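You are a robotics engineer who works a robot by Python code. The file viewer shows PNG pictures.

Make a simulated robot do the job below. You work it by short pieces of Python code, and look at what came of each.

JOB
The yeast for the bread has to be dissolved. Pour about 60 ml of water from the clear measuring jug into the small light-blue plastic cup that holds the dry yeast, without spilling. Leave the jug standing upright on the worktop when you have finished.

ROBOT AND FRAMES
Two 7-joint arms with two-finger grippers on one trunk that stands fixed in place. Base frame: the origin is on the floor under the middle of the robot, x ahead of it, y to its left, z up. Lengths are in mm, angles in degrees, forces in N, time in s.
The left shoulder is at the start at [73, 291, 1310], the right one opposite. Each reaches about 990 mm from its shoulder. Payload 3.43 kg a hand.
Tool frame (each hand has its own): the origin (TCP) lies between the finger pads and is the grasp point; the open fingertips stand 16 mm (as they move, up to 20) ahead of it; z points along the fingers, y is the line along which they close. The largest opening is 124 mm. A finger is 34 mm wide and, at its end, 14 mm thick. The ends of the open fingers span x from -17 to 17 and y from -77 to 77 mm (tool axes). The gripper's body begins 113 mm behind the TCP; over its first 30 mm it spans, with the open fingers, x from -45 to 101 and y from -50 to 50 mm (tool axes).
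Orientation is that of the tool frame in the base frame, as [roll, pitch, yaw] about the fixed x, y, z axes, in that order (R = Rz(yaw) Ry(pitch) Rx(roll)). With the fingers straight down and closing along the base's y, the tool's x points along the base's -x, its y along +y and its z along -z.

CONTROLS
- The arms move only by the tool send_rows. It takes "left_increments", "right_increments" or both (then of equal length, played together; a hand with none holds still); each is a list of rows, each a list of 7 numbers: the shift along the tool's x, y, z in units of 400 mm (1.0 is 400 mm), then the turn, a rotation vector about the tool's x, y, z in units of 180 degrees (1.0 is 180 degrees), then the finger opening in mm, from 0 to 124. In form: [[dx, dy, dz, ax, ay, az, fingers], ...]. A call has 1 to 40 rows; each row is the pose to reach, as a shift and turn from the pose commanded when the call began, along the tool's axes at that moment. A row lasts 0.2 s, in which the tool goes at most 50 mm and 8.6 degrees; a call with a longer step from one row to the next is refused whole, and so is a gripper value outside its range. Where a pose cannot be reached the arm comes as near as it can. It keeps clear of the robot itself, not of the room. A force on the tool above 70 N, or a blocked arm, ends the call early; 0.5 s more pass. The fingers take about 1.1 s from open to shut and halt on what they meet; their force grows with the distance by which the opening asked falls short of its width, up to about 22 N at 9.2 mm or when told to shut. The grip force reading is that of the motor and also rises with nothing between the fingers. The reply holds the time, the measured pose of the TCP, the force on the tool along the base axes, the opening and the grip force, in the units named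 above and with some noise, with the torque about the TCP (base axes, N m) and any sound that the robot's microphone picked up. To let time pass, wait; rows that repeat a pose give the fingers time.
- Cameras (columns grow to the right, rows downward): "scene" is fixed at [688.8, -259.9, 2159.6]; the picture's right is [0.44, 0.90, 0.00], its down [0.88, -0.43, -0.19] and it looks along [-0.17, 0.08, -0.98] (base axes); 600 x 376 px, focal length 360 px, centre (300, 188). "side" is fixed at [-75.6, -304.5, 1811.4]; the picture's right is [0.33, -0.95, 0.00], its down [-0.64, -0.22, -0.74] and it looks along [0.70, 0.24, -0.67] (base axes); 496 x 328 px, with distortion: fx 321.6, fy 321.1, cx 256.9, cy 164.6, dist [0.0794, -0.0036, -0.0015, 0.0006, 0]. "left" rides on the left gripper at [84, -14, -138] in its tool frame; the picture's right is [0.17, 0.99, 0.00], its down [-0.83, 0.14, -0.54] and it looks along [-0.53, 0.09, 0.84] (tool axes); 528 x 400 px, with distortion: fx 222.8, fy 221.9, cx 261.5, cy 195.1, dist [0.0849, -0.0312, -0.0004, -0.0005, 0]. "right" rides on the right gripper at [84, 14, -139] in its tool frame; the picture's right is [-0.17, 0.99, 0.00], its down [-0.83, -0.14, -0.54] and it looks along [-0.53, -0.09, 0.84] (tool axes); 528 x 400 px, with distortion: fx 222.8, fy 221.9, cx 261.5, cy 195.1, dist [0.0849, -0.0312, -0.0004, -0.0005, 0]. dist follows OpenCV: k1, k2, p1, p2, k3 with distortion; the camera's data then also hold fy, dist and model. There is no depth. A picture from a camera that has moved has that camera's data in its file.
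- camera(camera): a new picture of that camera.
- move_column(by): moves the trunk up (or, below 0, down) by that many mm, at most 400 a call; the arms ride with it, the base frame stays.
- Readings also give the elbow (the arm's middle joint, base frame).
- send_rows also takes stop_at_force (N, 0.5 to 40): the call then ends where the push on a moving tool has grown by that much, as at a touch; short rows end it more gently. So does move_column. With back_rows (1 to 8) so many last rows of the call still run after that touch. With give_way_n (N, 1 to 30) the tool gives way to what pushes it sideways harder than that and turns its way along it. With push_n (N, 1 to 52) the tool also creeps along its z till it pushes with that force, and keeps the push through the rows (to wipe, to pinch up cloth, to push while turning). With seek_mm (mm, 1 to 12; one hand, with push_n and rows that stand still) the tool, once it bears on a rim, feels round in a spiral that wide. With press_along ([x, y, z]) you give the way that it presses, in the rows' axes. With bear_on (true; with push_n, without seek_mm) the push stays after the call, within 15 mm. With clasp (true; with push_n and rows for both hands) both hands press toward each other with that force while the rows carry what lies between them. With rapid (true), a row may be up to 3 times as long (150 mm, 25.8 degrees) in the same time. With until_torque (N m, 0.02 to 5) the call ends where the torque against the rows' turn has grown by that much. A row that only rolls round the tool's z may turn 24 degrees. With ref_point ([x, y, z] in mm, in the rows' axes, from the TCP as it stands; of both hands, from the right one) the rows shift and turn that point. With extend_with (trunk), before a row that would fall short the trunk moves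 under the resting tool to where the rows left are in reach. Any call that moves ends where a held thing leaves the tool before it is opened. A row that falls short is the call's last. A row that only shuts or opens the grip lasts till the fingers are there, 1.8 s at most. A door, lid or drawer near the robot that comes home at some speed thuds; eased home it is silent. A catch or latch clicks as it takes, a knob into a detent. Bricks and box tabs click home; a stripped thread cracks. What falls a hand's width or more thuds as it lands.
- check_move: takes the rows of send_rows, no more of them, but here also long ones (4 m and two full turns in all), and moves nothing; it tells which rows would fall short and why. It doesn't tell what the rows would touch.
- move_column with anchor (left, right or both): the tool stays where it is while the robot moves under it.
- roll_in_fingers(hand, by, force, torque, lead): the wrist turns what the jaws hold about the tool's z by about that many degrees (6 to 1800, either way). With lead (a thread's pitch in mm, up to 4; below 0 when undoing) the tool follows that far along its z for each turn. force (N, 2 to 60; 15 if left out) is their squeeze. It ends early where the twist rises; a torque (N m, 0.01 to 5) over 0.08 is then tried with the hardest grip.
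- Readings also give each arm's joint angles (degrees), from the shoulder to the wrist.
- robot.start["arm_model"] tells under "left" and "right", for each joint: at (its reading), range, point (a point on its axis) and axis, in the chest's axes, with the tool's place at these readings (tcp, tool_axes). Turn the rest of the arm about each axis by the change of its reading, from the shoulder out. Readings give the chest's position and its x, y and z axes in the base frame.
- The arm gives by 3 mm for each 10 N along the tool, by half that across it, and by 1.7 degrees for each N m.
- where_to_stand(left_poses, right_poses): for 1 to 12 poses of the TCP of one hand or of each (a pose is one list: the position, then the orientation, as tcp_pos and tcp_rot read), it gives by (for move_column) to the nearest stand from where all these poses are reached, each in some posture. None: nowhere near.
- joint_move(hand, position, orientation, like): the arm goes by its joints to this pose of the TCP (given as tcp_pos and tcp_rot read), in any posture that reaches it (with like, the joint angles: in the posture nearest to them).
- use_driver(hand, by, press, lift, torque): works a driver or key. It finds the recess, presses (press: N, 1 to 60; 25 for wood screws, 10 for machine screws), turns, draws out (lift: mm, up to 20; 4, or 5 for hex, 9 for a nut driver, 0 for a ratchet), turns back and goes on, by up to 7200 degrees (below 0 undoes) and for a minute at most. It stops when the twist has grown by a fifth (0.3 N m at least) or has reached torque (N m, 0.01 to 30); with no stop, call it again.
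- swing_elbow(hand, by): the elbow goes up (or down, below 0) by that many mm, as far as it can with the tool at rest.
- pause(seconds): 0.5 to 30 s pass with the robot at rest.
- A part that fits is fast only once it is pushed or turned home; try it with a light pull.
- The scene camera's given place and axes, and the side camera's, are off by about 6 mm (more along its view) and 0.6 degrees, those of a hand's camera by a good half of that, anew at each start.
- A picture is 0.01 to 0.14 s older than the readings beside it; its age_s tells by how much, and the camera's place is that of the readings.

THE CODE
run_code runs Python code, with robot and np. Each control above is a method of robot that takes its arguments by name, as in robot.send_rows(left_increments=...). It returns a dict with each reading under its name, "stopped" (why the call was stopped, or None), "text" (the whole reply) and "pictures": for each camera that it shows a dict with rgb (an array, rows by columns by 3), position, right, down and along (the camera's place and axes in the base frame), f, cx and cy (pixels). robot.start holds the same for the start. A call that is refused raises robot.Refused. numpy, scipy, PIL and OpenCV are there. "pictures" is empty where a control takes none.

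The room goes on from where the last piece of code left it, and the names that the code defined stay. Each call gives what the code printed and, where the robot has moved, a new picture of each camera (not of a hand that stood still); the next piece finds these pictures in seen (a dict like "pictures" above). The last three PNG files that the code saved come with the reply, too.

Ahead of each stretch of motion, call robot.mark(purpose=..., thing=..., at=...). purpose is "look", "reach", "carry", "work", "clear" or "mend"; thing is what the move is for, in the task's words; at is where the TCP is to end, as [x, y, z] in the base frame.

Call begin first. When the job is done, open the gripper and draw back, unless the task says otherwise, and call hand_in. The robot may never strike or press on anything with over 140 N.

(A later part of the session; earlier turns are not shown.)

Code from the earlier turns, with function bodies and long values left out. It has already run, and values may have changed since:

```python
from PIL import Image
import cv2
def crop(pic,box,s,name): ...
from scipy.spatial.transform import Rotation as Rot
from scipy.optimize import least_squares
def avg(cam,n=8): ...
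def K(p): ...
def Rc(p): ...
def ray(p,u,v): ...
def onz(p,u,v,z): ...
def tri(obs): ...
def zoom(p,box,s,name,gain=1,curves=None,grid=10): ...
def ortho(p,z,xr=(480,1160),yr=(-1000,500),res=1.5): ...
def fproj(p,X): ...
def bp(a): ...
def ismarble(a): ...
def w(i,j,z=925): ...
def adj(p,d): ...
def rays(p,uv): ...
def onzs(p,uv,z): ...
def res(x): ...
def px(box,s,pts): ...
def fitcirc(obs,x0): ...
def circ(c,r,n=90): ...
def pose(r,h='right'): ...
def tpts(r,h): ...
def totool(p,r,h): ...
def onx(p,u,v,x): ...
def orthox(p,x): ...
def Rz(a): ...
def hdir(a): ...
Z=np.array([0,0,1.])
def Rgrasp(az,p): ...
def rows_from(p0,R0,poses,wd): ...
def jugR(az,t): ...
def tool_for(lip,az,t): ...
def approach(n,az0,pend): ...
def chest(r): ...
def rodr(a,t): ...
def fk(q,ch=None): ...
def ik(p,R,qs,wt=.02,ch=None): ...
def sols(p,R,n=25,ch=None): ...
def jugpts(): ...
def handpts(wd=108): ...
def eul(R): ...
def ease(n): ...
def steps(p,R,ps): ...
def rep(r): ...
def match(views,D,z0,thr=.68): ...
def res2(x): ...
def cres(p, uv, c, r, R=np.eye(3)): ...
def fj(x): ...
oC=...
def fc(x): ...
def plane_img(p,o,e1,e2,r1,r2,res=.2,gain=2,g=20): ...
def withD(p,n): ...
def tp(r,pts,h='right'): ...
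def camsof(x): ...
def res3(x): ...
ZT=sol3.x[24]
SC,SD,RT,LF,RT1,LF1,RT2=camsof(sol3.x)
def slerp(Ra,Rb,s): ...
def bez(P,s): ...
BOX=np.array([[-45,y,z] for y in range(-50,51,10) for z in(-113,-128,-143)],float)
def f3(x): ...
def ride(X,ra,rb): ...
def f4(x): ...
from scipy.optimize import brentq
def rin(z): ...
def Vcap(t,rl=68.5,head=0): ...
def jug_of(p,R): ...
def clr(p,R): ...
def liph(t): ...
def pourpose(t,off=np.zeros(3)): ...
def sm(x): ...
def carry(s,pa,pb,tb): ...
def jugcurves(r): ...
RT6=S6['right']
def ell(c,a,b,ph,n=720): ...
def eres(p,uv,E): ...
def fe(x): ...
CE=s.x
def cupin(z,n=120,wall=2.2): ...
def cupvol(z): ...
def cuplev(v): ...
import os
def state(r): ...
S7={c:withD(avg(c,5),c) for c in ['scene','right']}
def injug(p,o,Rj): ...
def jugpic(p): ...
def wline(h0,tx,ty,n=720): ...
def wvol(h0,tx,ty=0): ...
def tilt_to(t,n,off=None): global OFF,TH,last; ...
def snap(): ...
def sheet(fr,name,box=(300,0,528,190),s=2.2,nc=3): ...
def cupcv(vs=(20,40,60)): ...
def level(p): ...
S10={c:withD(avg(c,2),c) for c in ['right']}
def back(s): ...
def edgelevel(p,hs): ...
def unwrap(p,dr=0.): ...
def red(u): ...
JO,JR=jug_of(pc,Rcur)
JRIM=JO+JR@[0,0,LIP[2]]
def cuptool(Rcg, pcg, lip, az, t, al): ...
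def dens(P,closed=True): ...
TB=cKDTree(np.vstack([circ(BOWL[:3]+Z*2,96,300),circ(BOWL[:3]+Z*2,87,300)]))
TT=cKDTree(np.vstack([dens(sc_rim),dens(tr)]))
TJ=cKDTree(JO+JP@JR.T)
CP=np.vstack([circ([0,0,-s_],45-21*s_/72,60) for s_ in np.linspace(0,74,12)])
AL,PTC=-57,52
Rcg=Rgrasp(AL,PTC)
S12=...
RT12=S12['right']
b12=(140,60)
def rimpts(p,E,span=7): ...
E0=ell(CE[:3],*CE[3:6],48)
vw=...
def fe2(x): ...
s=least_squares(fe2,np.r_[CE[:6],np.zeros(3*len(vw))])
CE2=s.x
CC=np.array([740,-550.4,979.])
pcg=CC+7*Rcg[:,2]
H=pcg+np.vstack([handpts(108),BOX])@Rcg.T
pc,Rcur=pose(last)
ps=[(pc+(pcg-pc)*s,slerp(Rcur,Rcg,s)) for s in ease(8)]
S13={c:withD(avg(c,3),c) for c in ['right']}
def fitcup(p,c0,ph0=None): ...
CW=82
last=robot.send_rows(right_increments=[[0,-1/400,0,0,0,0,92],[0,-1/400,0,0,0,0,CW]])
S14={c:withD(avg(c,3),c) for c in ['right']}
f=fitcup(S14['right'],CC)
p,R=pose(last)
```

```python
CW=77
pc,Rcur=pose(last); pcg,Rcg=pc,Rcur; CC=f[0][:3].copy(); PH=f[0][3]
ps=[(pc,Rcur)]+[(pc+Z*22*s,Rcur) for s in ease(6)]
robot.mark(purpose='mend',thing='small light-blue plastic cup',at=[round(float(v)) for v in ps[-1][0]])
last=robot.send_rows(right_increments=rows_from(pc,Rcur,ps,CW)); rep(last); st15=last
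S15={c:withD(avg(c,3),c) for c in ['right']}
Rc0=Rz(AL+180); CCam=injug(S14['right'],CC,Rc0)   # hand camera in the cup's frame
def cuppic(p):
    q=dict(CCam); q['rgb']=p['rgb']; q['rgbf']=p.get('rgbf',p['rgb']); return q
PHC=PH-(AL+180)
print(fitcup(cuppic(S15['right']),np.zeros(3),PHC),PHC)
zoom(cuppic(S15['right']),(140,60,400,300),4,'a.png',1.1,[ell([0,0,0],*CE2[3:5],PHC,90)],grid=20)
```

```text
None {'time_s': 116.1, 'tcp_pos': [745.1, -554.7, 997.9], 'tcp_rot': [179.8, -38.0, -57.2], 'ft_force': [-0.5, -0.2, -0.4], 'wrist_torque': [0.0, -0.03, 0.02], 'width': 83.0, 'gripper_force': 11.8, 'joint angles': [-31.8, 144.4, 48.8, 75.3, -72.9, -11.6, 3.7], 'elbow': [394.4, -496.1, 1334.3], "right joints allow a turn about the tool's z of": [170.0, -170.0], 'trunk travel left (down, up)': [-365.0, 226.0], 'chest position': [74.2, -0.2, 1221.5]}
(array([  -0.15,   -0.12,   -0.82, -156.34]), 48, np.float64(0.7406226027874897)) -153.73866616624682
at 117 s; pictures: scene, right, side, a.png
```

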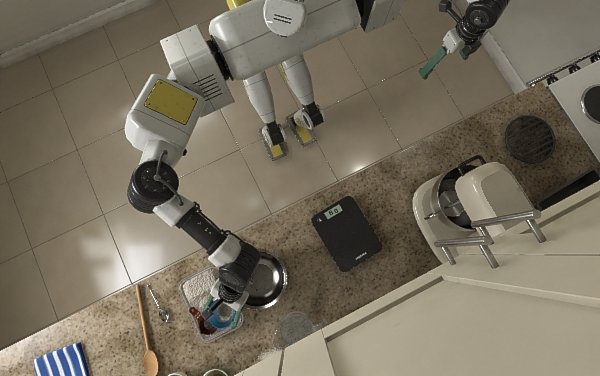

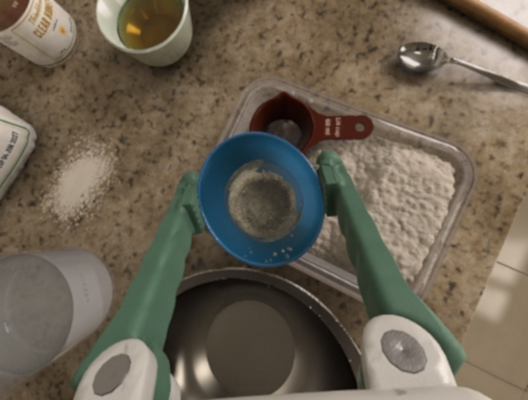

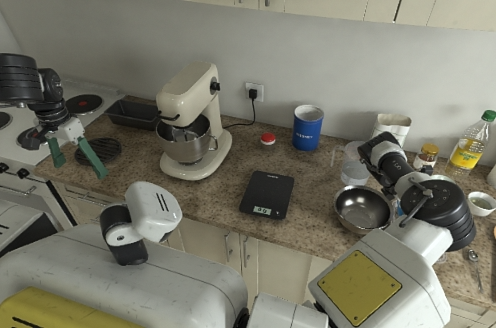

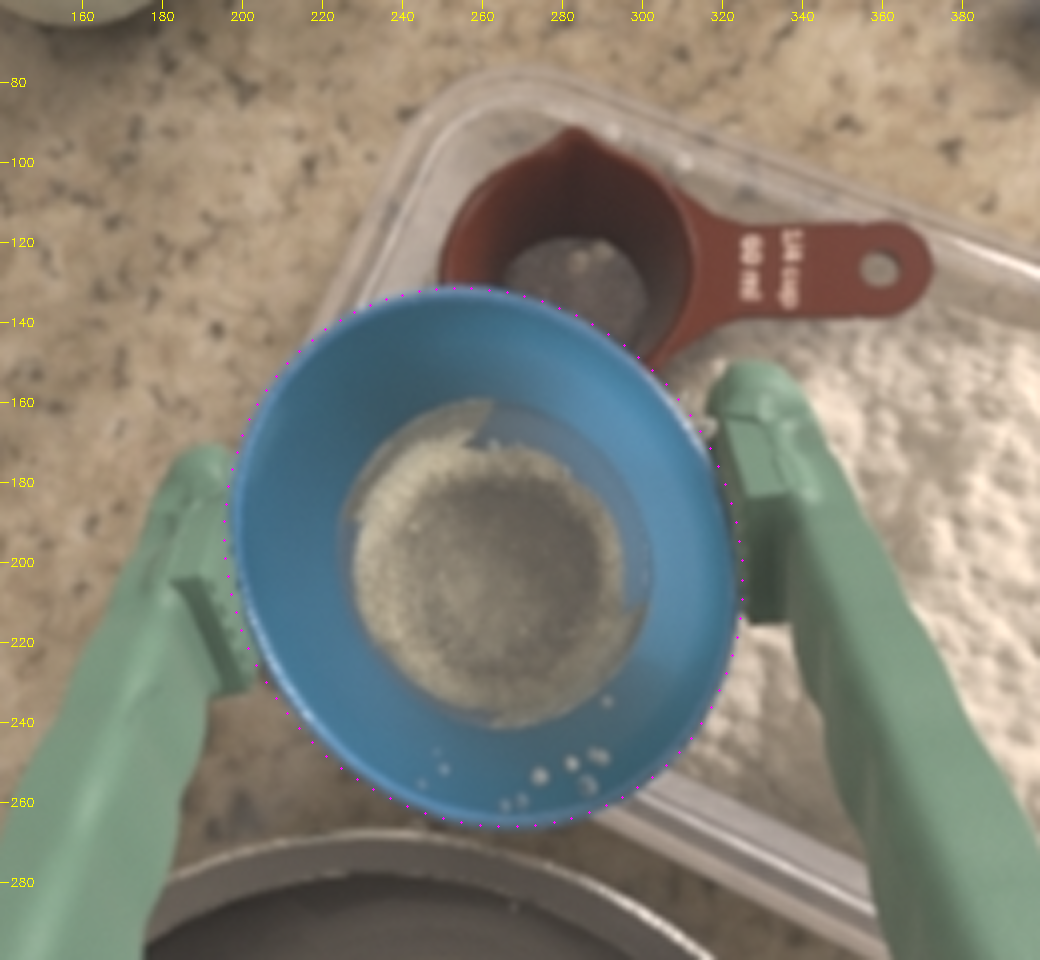

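```python
A_,B_=CE2[3]-2.2,CE2[4]-2.2; HC=68.
def ksc(z): return 1+z*(1-23.4/42)/56.5     # inner size against depth below the rim (z<0)
ux,uy,uz=np.meshgrid(np.arange(-45,45,.75),np.arange(-45,45,.75),np.arange(-HC+.375,0,.75),indexing='ij')
cph,sph=np.cos(np.radians(PHC)),np.sin(np.radians(PHC))
mm=np.hypot((ux*cph+uy*sph)/A_,(-ux*sph+uy*cph)/B_)<ksc(uz); UX,UZ=ux[mm],uz[mm]
def cvol(z0,t): return np.clip((z0+np.tan(np.radians(t))*UX-UZ)/.75+.5,0,1).sum()*.75**3/1000
def cline(z0,t,n=360):
    E=ell([0,0,0],A_,B_,PHC,n); k=ksc(1)-1; sl=np.tan(np.radians(t))*E[:,0]; z=(z0+sl)/(1-k*sl); return np.c_[E[:,:2]*ksc(z)[:,None],z]
w15=px(b12,4,[(485,398),(400,428),(348,495),(337,560),(360,640),(420,700),(505,729),(590,705),(640,645),(654,565),(632,485),(570,422)])
s=least_squares(lambda x:eres(CCam,w15,cline(x[0],0)+[x[1],x[2],0]),[-30,0,0]); print(s.x,np.abs(s.fun).mean()); Z0=s.x[0]; V0=cvol(Z0,0); print(V0)
XL=np.hypot(A_*cph,B_*sph)
for t in range(32,52,2): print(t,round(cvol(-XL*np.tan(np.radians(t)),t),1),round(cvol((-XL*np.sin(np.radians(t))+1.5)/np.cos(np.radians(t)),t),1))
def cup_of(p,R): return p+R@Rcg.T@(CC-pcg),R@Rcg.T@Rc0
def cpose(t,dd=28,hh=None,az=180):
    hh=hh if hh is not None else 42+max(0,42-t)*1.2
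    return cuptool(Rcg,pcg,JRIM+hdir(az)*dd+Z*hh,az,t,AL)
def cclr(p,R):
    o,Ru=cup_of(p,R); C=o+CP@Ru.T; H=p+np.vstack([handpts(84),BOX])@R.T
    return round(TJ.query(C)[0].min()),round(TJ.query(H)[0].min()),round(TB.query(np.vstack([C,H]))[0].min())
for t in(30,36,42,48):
    p,R=cpose(t); o,Ru=cup_of(p,R); print(t,p.round(),cclr(p,R),'lip',(o+Ru@[45,3,0]-JRIM).round(),'foot',(o+Ru@[22,0,-71]-JRIM).round())
pc,Rcur=pose(last); pe,Re=cpose(29)
def cpath(s,pa,pb,tb):
    p=bez([pa,np.array([pa[0],pa[1],1100]),np.array([760,-510,1150]),np.array([850,-400,1165]),pb],s)
    return p,jugR(AL+180+(0-AL)*sm((s-.05)/.7),tb*sm((s-.35)/.65))@Rc0.T@Rcg
ps=[cpath(s,pc,pe,29) for s in ease(26)]
print(steps(pc,Rcur,ps),[cclr(*x) for x in ps])
print(robot.check_move(right_increments=rows_from(pc,Rcur,ps+[cpose(t) for t in(36,42,50)],CW))['text'])
```

```text
[-28.98   0.06   0.29] 0.43063768840604116
84.30743068882343
32 98.8 105.3
34 92.4 98.9
36 86.0 92.5
38 79.7 86.1
40 73.3 79.6
42 66.8 73.1
44 60.3 66.6
46 53.8 60.0
48 47.3 53.4
50 40.9 46.8
30 [ 913. -371. 1129.] (15, 57, 141) lip [-29.  -3.  56.] foot [27.  0.  6.]
36 [ 911. -371. 1126.] (13, 56, 133) lip [-29.  -3.  49.] foot [32.  0.  5.]
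42 [ 908. -371. 1123.] (11, 54, 117) lip [-29.  -3.  41.] foot [36.  0.  4.]
48 [ 904. -371. 1127.] (16, 59, 109) lip [-29.  -3.  41.] foot [39.  0. 11.]
(np.float64(16.212539030360954), np.float64(5.413496984846795)) [(138, 119, 9), (136, 119, 11), (133, 118, 14), (129, 117, 16), (126, 114, 18), (123, 110, 20), (121, 104, 27), (117, 99, 37), (113, 95, 46), (107, 91, 55), (100, 86, 63), (90, 83, 69), (79, 80, 75), (65, 77, 79), (51, 75, 83), (38, 73, 86), (30, 73, 89), (25, 74, 94), (21, 76, 100), (20, 76, 107), (26, 72, 116), (28, 69, 125), (26, 65, 133), (21, 62, 137), (17, 59, 140), (15, 57, 141)]
every row is in reach
at 117 s; pictures: scene, side
```

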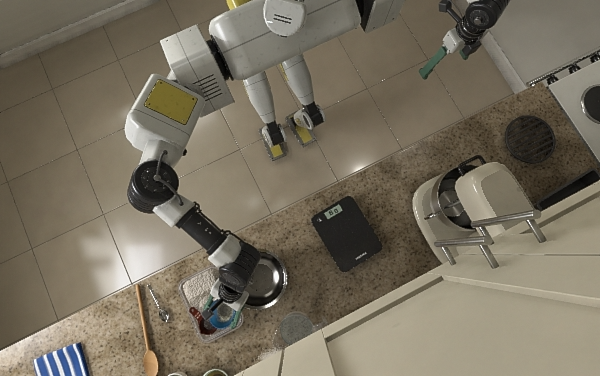

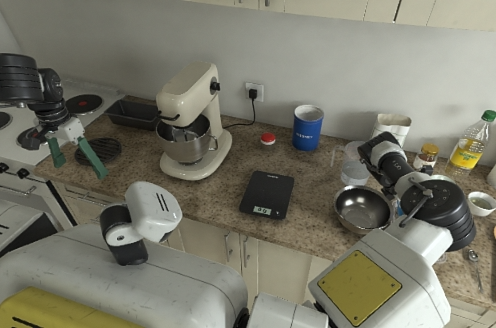

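```python
def cp2(t): return cpose(t,28,46+max(0,42-t)*1.2)
pe,Re=cp2(29)
ps=[cpath(s,pc,pe,29) for s in ease(26)]
robot.mark(purpose='mend',thing='small light-blue plastic cup',at=[round(float(v)) for v in pe])
last=robot.send_rows(right_increments=rows_from(pc,Rcur,ps,CW)); rep(last); st16=last; CT=29.
def cstate(r):
    o,Ru=cup_of(*pose(r)); return round(np.degrees(np.arccos(Ru[2,2])),2),(o+Ru@[45,3,0]-JRIM).round(1)
print(cstate(last))
S16={c:withD(avg(c,2),c) for c in ['right','scene','side']}
def zfor(v,t): return brentq(lambda z:cvol(z,t)-v,-70,0)
t=cstate(last)[0]; o,Ru=cup_of(*pose(last))
zoom(cuppic(S16['right']),(140,90,400,330),4,'a.png',1.1,[ell([0,0,0],*CE2[3:5],PHC,90),cline(zfor(V0,t),t,90),(circ(JRIM,59.8)-o)@Ru],grid=20)
cw=[o+ell([0,0,0],*CE2[3:5],PHC,60)@Ru.T,o+circ([0,0,-71],22,40)@Ru.T,circ(JRIM,59.8)]
zoom(S16['scene'],(240,280,340,376),8,'b.png',1.2,cw);zoom(S16['side'],(315,100,425,210),8,'c.png',1.2,cw)
```

```text
None {'time_s': 122.5, 'tcp_pos': [911.3, -370.3, 1132.8], 'tcp_rot': [-179.0, -66.8, -0.7], 'ft_force': [-1.0, -0.1, -0.9], 'wrist_torque': [0.0, 0.0, 0.04], 'width': 83.0, 'gripper_force': 11.4, 'joint angles': [-31.7, 140.4, 54.6, 81.1, -23.4, -22.1, -51.6], 'elbow': [382.2, -515.7, 1333.2], "right joints allow a turn about the tool's z of": [250.0, -130.0], 'trunk travel left (down, up)': [-365.0, 226.0], 'chest position': [75.0, -0.9, 1220.9]}
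(np.float64(29.01), array([-31.4,  -2.2,  60.6]))
at 126 s; pictures: scene, right, side, a.png, b.png, c.png
```

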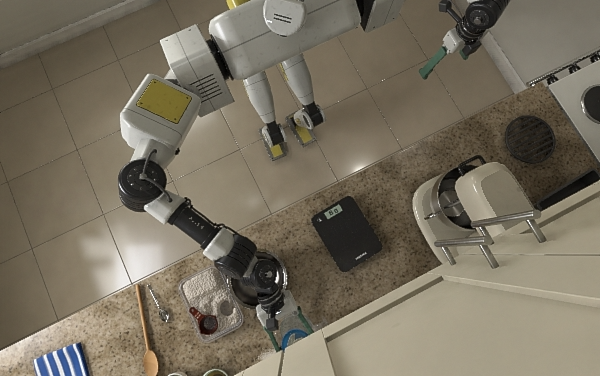

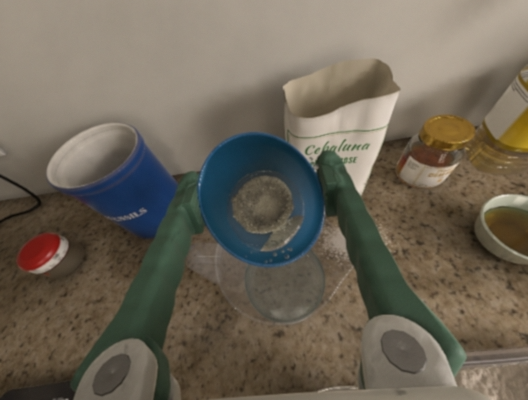

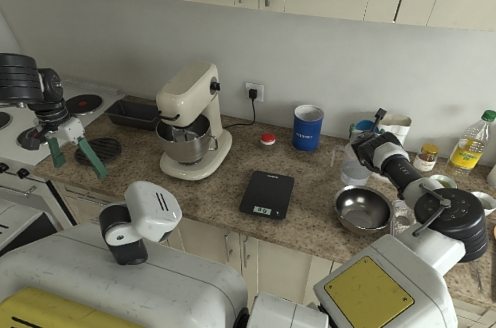

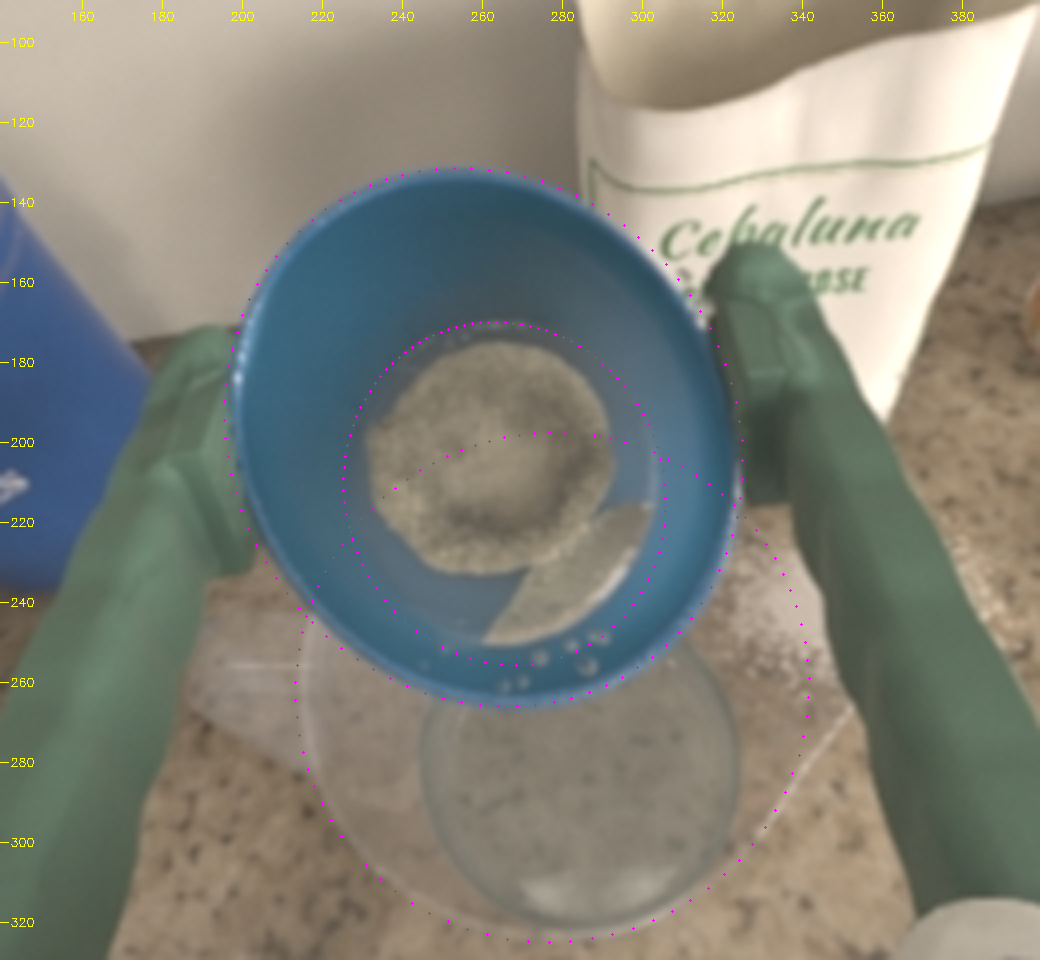

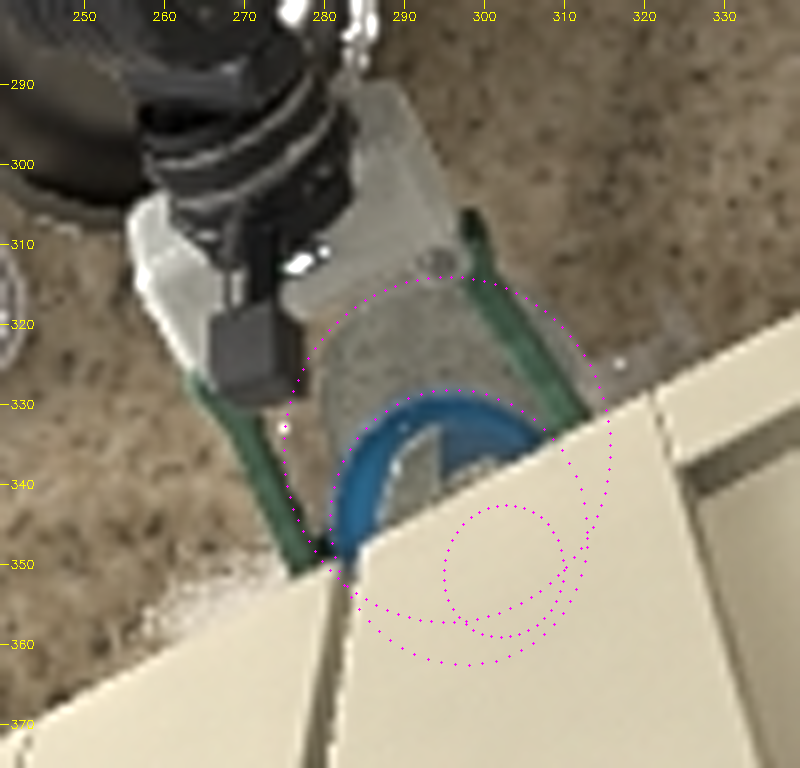

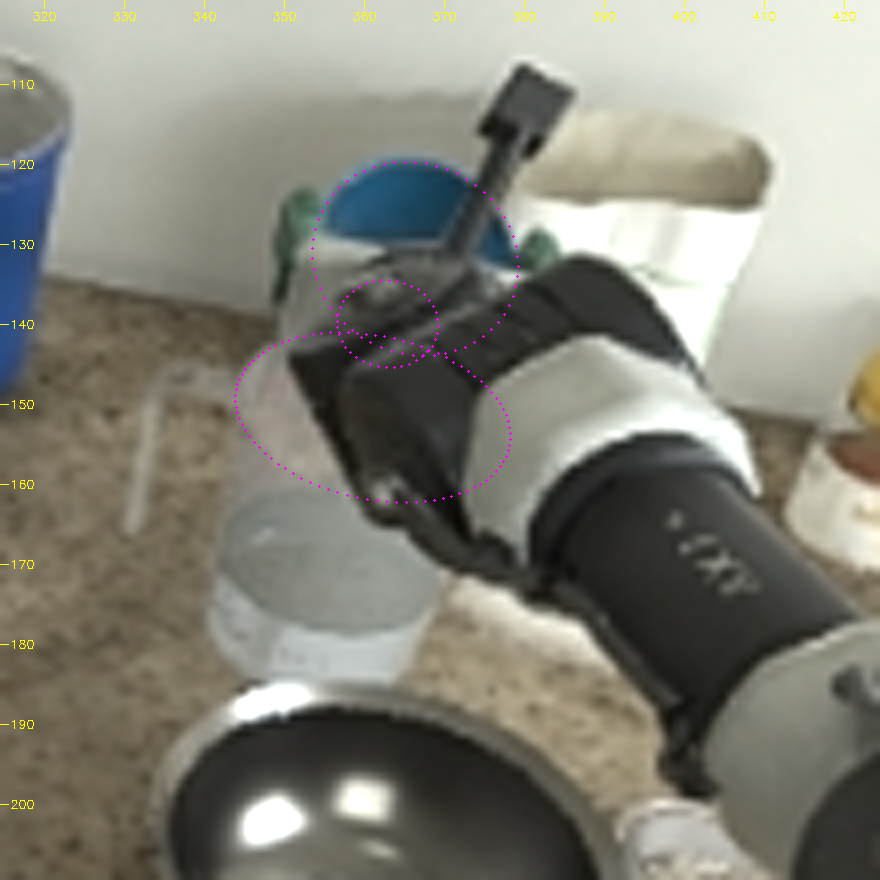

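```python
S17=withD(avg('right',3),'right')
def rimpose(p):
    q=cuppic(p); uv=rimpts(q,ell([0,0,0],*CE2[3:5],PHC,72))
    def g(x): return eres(q,uv,ell([0,0,0],x[3],x[4],x[5])@Rot.from_euler('y',x[2],degrees=True).as_matrix().T+[0,x[0],x[1]])
    s=least_squares(lambda x:np.r_[g(x),x[1]*3],[0,0,0,*CE2[3:5],PHC],loss='soft_l1',f_scale=.5); return s.x
for p in(S14['right'],S15['right'],S16['right'],S17): print(rimpose(p))
w16=px((140,90),4,[(490,322),(420,345),(500,646),(560,633),(620,590),(653,515),(655,450),(358,470),(385,570),(440,628)])
s=least_squares(lambda x:eres(CCam,w16,cline(x[0],x[1])),[-30,27]); print(s.x,cvol(*s.x),np.abs(s.fun).mean())
zoom(cuppic(S16['right']),(190,125,335,275),6,'a.png',1.8);zoom(cuppic(S17),(190,125,335,275),6,'b.png',1.8,[cline(*s.x,60)])
Image.fromarray(np.hstack([np.array(Image.open(f)) for f in('a.png','b.png')])).save('a.png'); os.remove('b.png')
```

```text
[   0.     -0.      0.26   46.95   41.27 -154.34]
[   0.07    0.      0.4    46.84   40.82 -156.73]
[   0.18   -0.     -0.78   46.98   40.57 -155.37]
[   0.17   -0.     -0.76   46.99   40.53 -155.49]
[-33.8   25.52] 73.01046084841958 0.709073218723861
at 132 s; pictures: a.png
```

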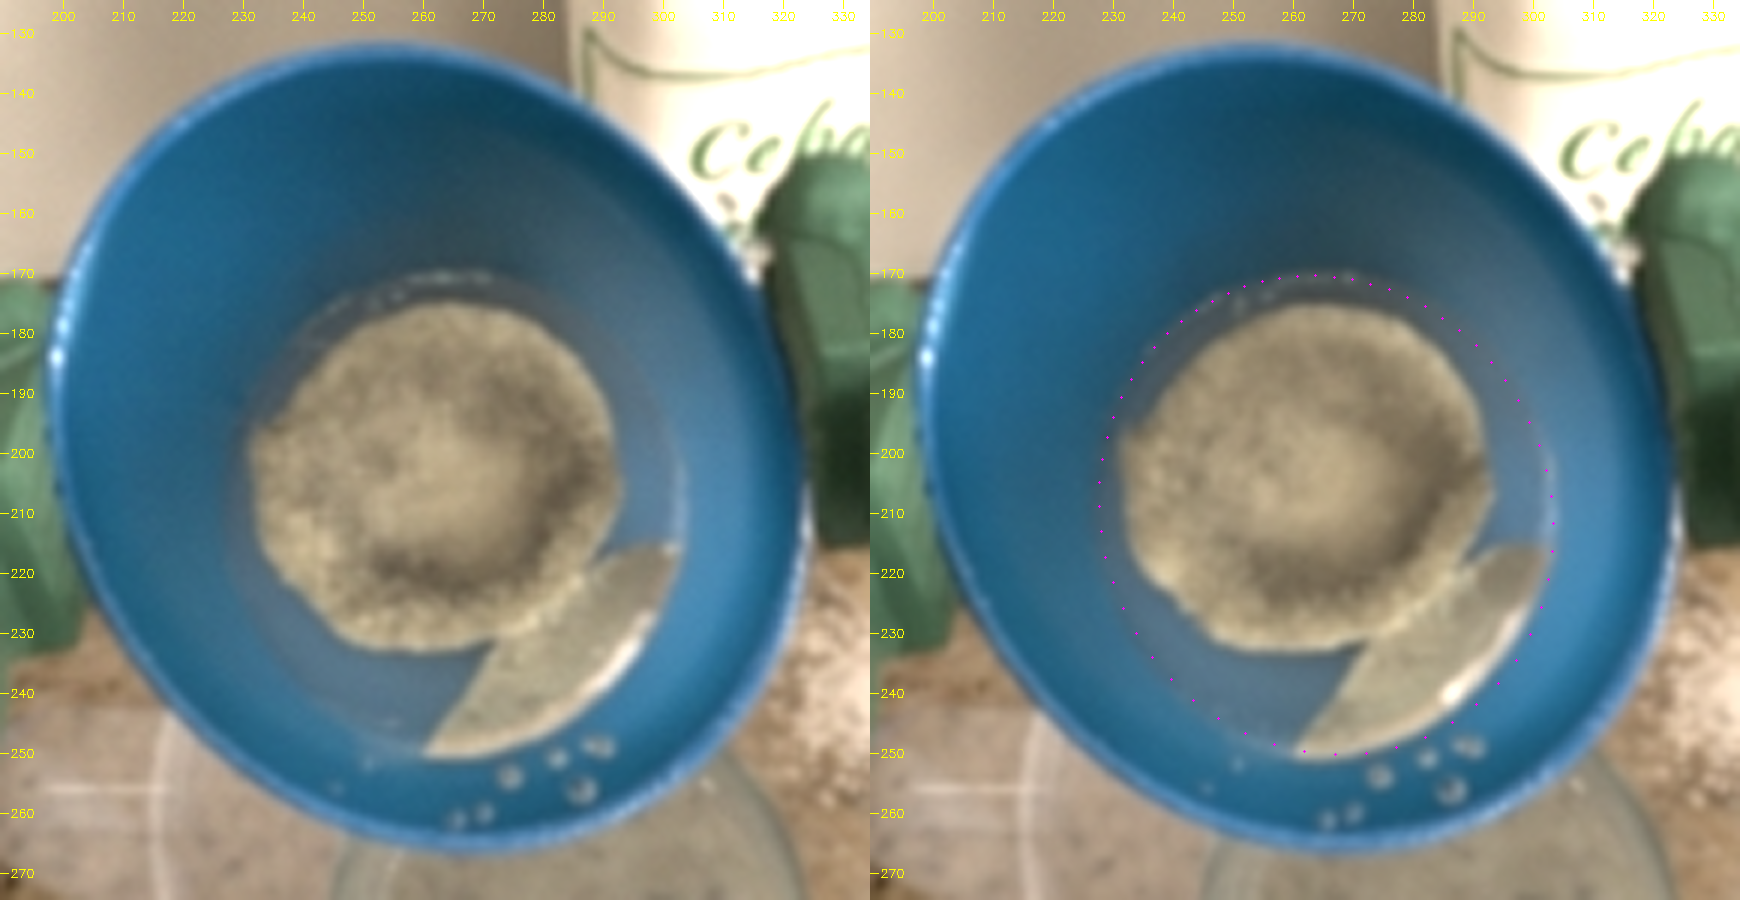

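```python
def ctilt(t,n):
    global CT,last
    pc,Rcur=cp2(CT); ps=[cp2(CT+(t-CT)*s) for s in ease(n)]
    robot.mark(purpose='mend',thing='excess water from the light-blue cup back into the jug',at=[round(float(v)) for v in ps[-1][0]])
    last=robot.send_rows(right_increments=rows_from(pc,Rcur,ps,CW)); CT=t; print(last['time_s'],last['stopped'],cstate(last),last['right_ft_force'],last['right_width'])
ctilt(41,9)
fr=[snap(),snap()]
sheet(fr,'a.png',(185,120,365,320),5,2)
```

```text
134.3 None (np.float64(41.01), array([-31. ,  -3.4,  45.6])) [-0.7, 0.0, -1.7] 83.0
at 136 s; pictures: scene, right, side, a.png
```

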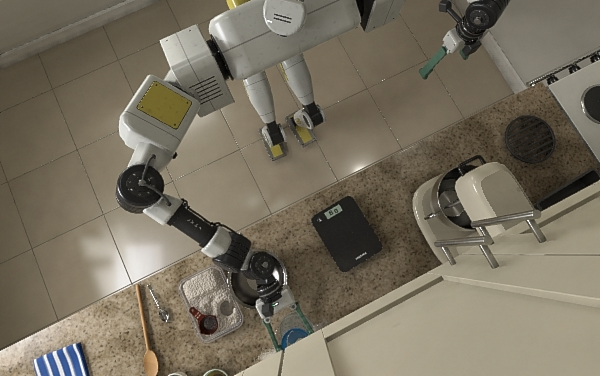

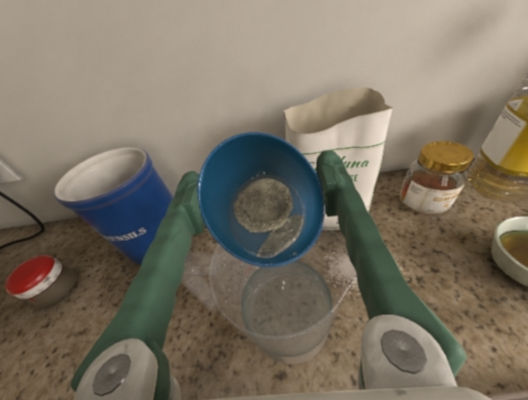

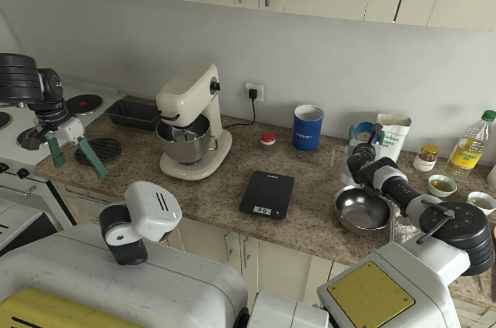

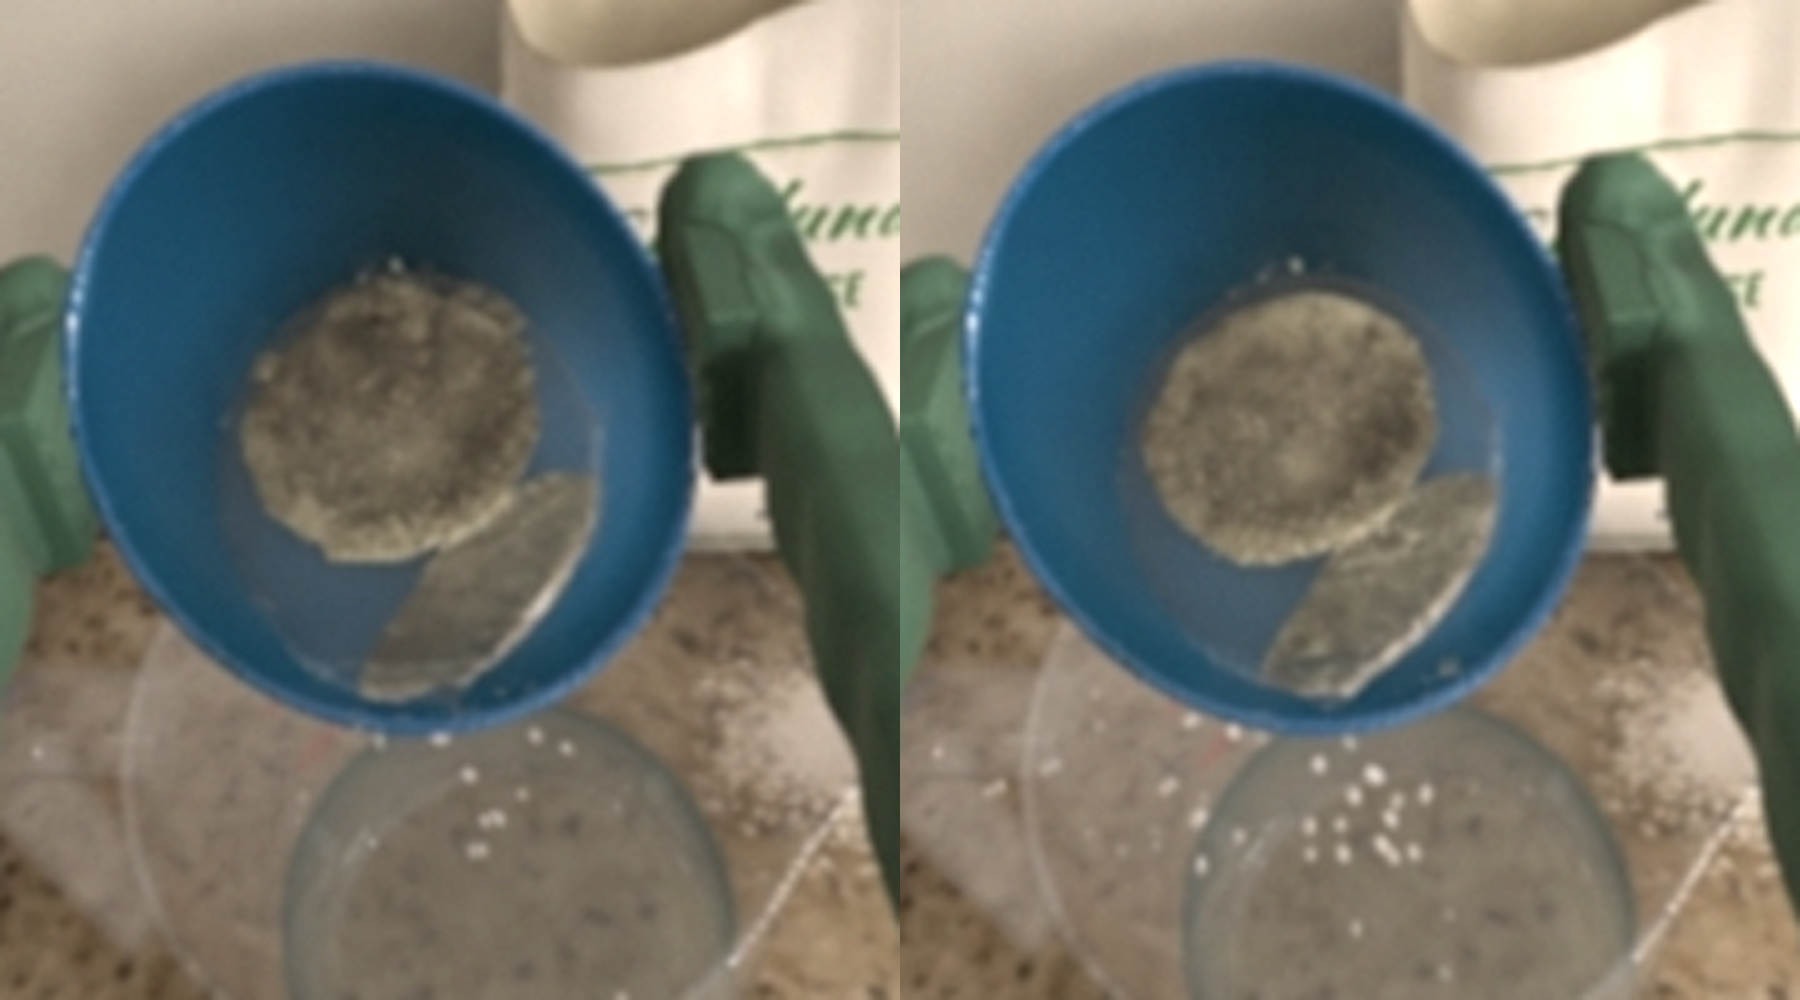

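```python
S18=withD(avg('right',2),'right'); st18=last
def wedge(p,z0,t,span=6):
    q=cuppic(p); uv=fproj(q,cline(z0,t,72)); tt=np.roll(uv,-1,0)-np.roll(uv,1,0); nrm=np.c_[tt[:,1],-tt[:,0]]; nrm/=np.linalg.norm(nrm,axis=1)[:,None]
    nrm*=np.sign(((uv-uv.mean(0))*nrm).sum(1))[:,None]; s_=np.arange(-span,span,.1)
    Q=(uv[:,None]+nrm[:,None]*s_[None,:,None]).astype(np.float32)
    c=cv2.remap(cv2.GaussianBlur(q['rgbf'].astype(np.float32),(0,0),.6),Q[...,0],Q[...,1],cv2.INTER_CUBIC); f=c[...,0]/c[...,2]
    base=f[:,-15:].mean(1); m=f>base[:,None]+.12; i=len(s_)-1-m[:,::-1].argmax(1); ok=m.any(1)
    return Q[np.arange(len(Q)),i][ok].astype(float)
ims=[]
for p,z0,t in((S15['right'],-29,0),(S17,-33.8,25.5),(fr[0],-36,36),(fr[1],-36,36),(S18,-37,36)):
    uv=wedge(p,z0,t); s=least_squares(lambda x:eres(CCam,uv,cline(x[0],x[1])),[z0,t+.1],loss='soft_l1',f_scale=.5); print(len(uv),s.x,cvol(*s.x),np.abs(s.fun).mean())
    zoom(cuppic(p),(205,145,325,300),5,'a.png',1.8,[cline(*s.x,60)]); ims.append(np.array(Image.open('a.png')))
Image.fromarray(np.hstack([ims[0],ims[1],ims[4]])).save('a.png')
zoom(S18,(150,220,390,390),5,'b.png',1.5,[circ([*JRIM[:2],JO[2]+47.7],rin(ZT+47.7))],grid=20)
```

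```text
72 [-28.51   0.76] 85.88299452338805 0.5939497379854627
72 [-31.92  24.51] 78.59830868752864 0.6977683347989243
72 [-33.41  34.96] 79.00214897723873 0.9329945640508197
72 [-34.23  35.23] 76.51158156508143 0.8034708652145307
72 [-34.38  34.42] 75.49197952769049 0.6908758724532356
at 141 s; pictures: a.png, b.png
```

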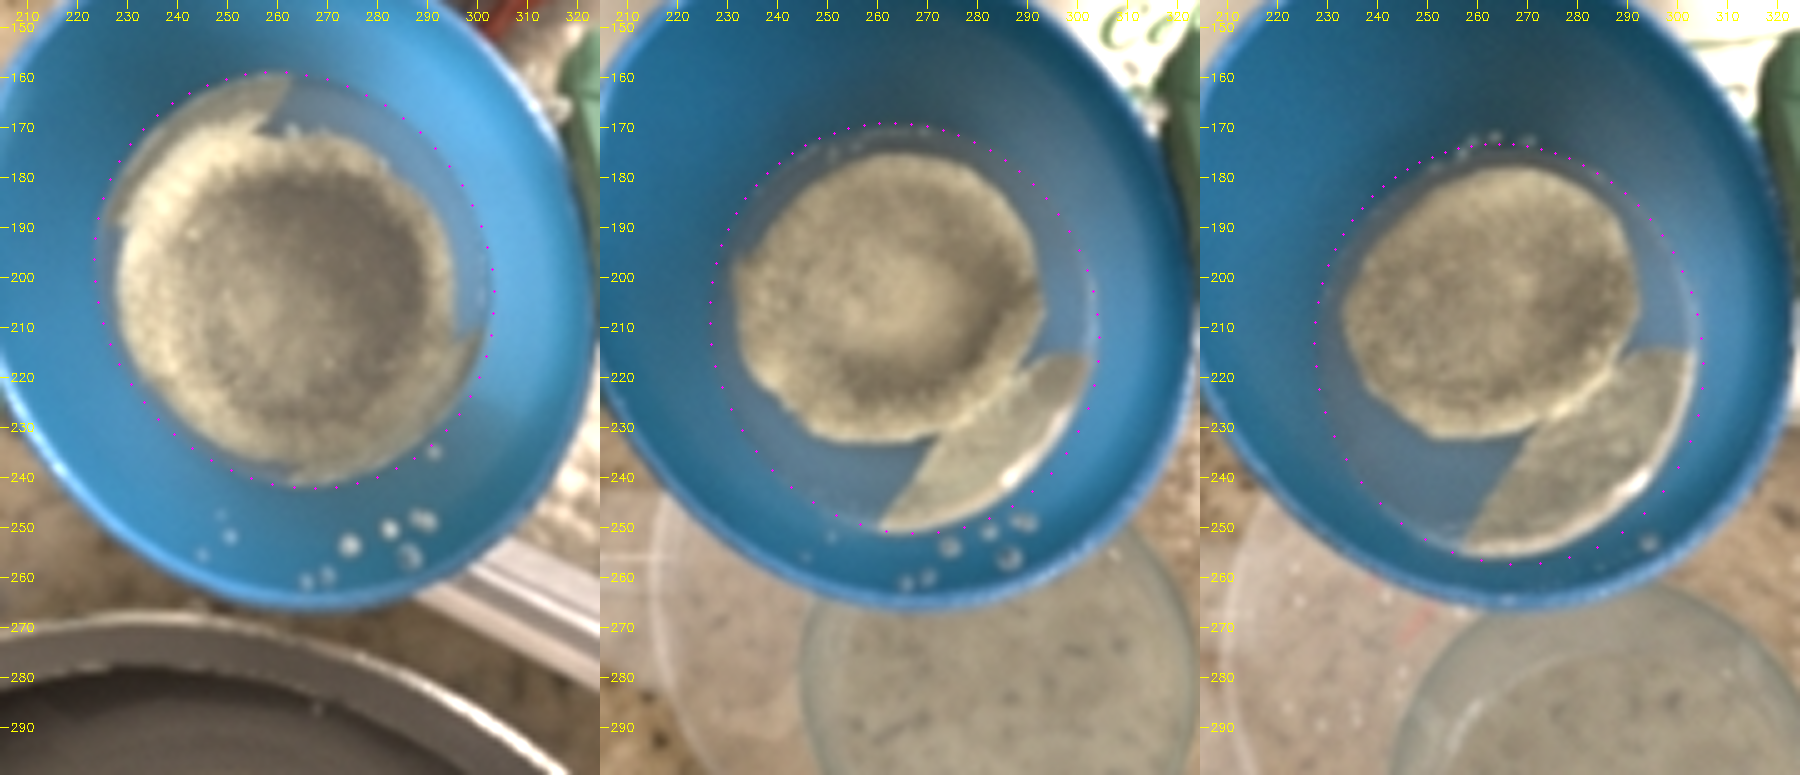

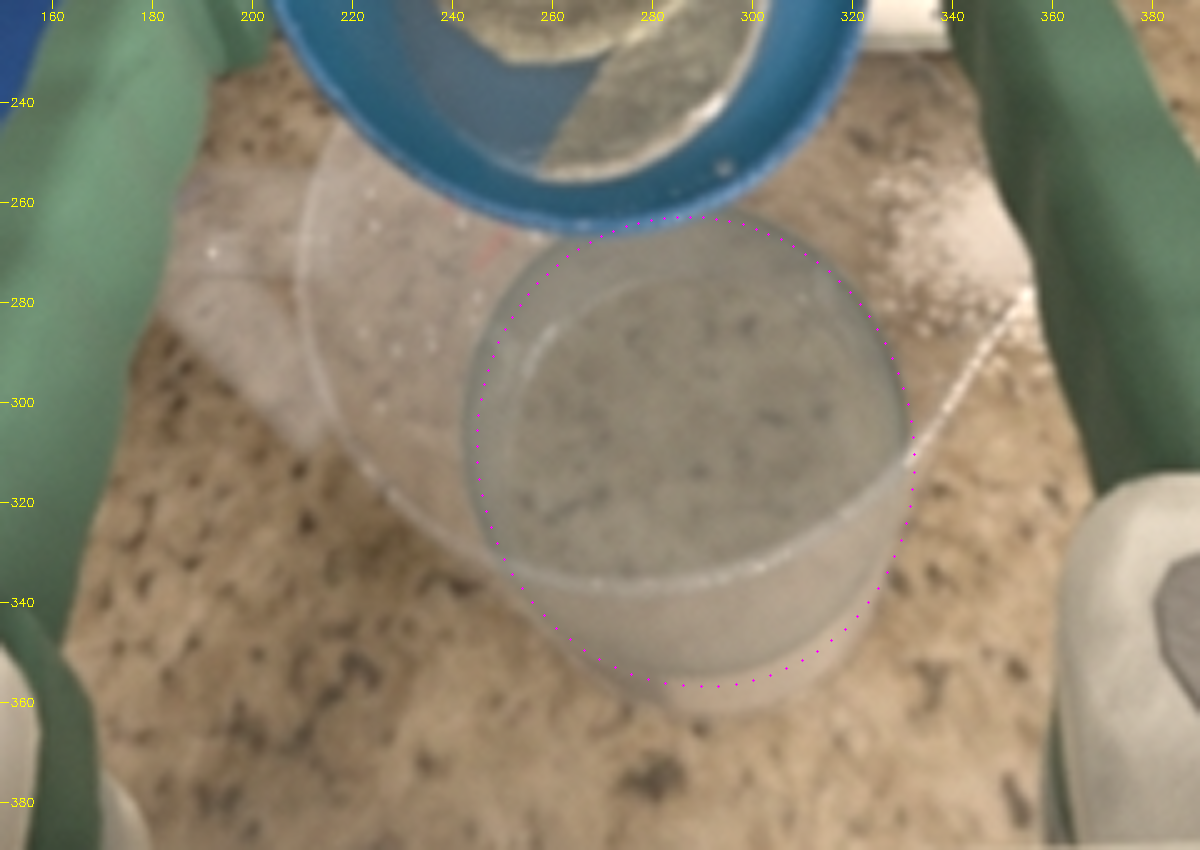

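```python
PHI=np.linspace(0,2*np.pi,240,endpoint=False)
def crad(z,ph,w_):
    u=-z/68; return (w_[0]+w_[1]*u+w_[2]*u*u)*(1+(w_[3]+w_[4]*u)*np.cos(2*(ph-np.radians(PHC-1.5))))
def cline2(z0,t,w_):
    z=np.full(240,z0,float)
    for _ in range(14): r_=crad(z,PHI,w_); z=z0+np.tan(np.radians(t))*r_*np.cos(PHI)
    return np.c_[r_*np.cos(PHI)+w_[5]*-z/68,r_*np.sin(PHI)+w_[6]*-z/68,z]
zz=np.arange(-67.75,0,.5)
def cvol2(z0,t,w_):
    r_=crad(zz,np.radians(PHC+45),w_); 
    if abs(t)<1: t=1
    c=np.clip((zz-z0)/np.tan(np.radians(t))/(r_*1.03),-1,1); return (r_**2*(np.arccos(c)-c*np.sqrt(1-c*c))).sum()*.5/1000
def fitall(obsw):
    def g(x):
        w_=x[:7]; zs=x[7:]
        r=[eres(CCam,uv,cline2(z,t,w_))*.6 for (uv,t),z in zip(obsw,zs)]
        r.append([cvol2(zs[0],0,w_)-cvol2(zs[1],obsw[1][1],w_),(w_[0]-41.8)*1,(w_[0]+w_[1]*.83+w_[2]*.69-23.5)*1,w_[2]/10,w_[5]/2,w_[6]/2])
        return np.concatenate(r)
    s=least_squares(g,[42,-22,0,.06,0,0,0]+[-29]+[-33]*(len(obsw)-1),loss='soft_l1',f_scale=.6)
    print(s.x,np.abs(s.fun).mean(),[round(cvol2(z,t,s.x[:7]),1) for (uv,t),z in zip(obsw,s.x[7:])]); return s.x
OW=[(wedge(S15['right'],-29,0),0),(wedge(S17,-32,25),29),(wedge(S18,-34.4,34.4),41)]
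x=fitall(OW); fitall([(OW[0][0],0),(OW[1][0],26.5),(OW[2][0],37.5)])
ims=[]
for p,(uv,t),z in zip((S15['right'],S17,S18),OW,x[7:]):
    zoom(cuppic(p),(205,145,325,280),5,'a.png',1.8,[cline2(z,t,x[:7])[::4]]); im=np.array(Image.open('a.png'))
    for q in (uv-[205,145]+.5)*5: cv2.circle(im,(int(q[0]),int(q[1])),1,(255,255,0),-1)
    ims.append(im)
Image.fromarray(np.hstack(ims)).save('a.png')
```

```text
[ 37.09 -15.33   0.46   0.06   0.05   1.38   0.69 -24.81 -26.96 -30.03] 0.41980722870977555 [np.float64(98.0), np.float64(94.9), np.float64(90.4)]
[ 38.96 -19.4    1.28   0.04   0.06   1.27   0.49 -25.81 -28.07 -30.82] 0.405132823526745 [np.float64(91.6), np.float64(88.1), np.float64(84.4)]
at 141 s; pictures: a.png
```

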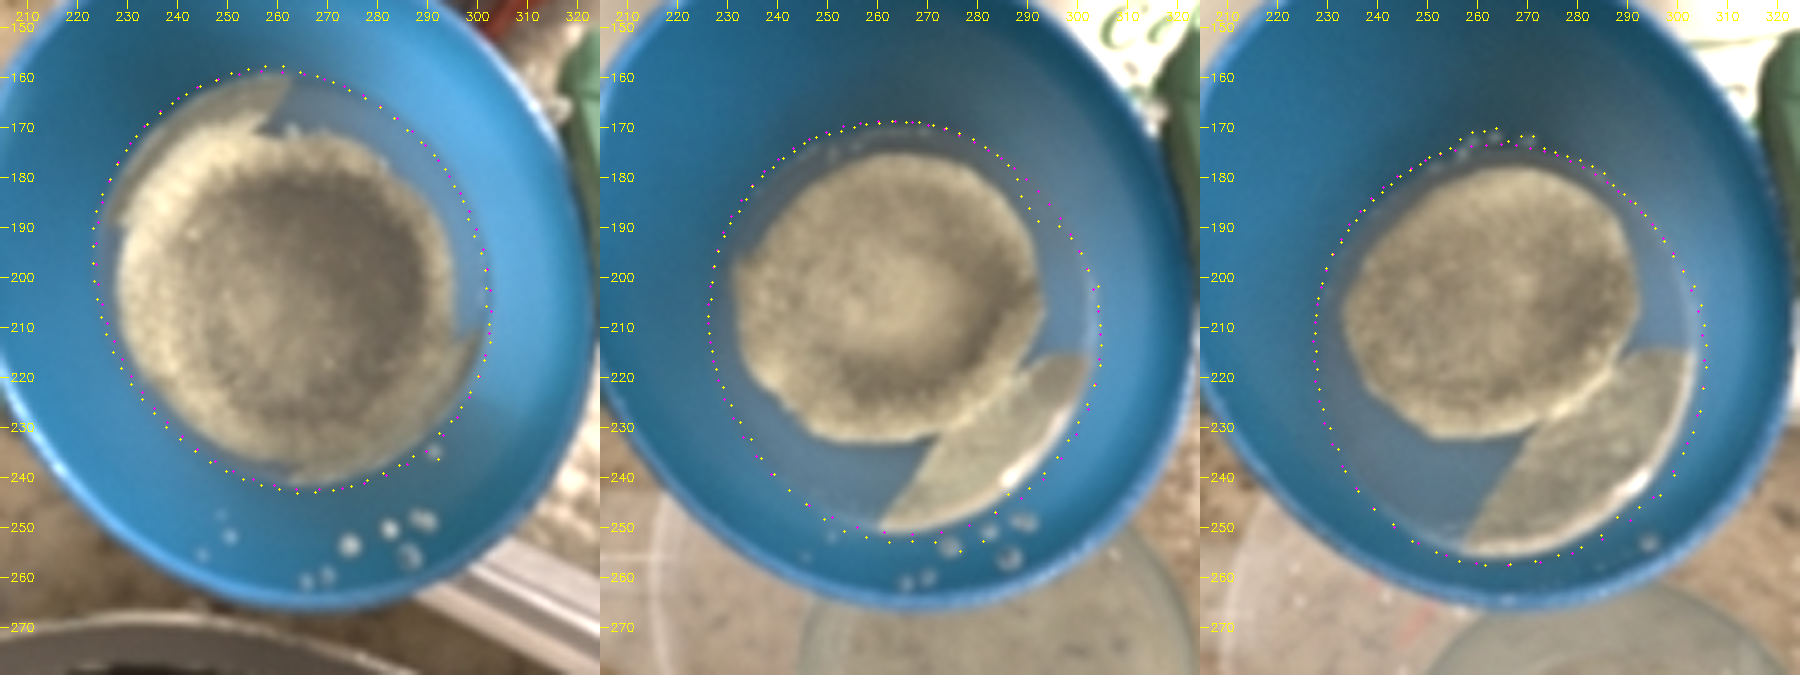

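```python
def cp2(t): return cpose(t,28,46+max(-3.5,(42-t)*1.2))
ctilt(44.2,4)
fr=[snap() for _ in range(4)]
sheet(fr,'a.png',(185,120,365,360),2.7,4)
ctilt(29,7)
S19=withD(avg('right',3),'right')
x=fitall(OW+[(wedge(S19,-35,25),29)])
ims=[]
for p in (S17,S19):
    zoom(cuppic(p),(195,125,335,280),6,'b.png',1.6,[cline2(x[8],29,x[:7])[::4]]); ims.append(np.array(Image.open('b.png')))
Image.fromarray(np.hstack(ims)).save('b.png')
uv=wedge(S19,-35,25); s=least_squares(lambda x:eres(CCam,uv,cline(x[0],x[1])),[-35,25],loss='soft_l1',f_scale=.5); print(s.x,cvol(*s.x))
```

```text
142.4 None (np.float64(44.01), array([-31.6,  -2.3,  42.5])) [-0.1, 0.0, -0.8] 83.0
146.9 None (np.float64(29.11), array([-32. ,  -1.4,  61.4])) [0.0, -0.8, -0.3] 83.0
[ 36.83 -13.65  -2.3    0.06   0.05   1.52   1.   -24.81 -26.59 -29.37 -33.03] 0.46110715188947216 [np.float64(94.6), np.float64(92.7), np.float64(89.2), np.float64(73.8)]
[-36.73  26.78] 64.64198195643792
at 149 s; pictures: scene, right, side, a.png, b.png
```

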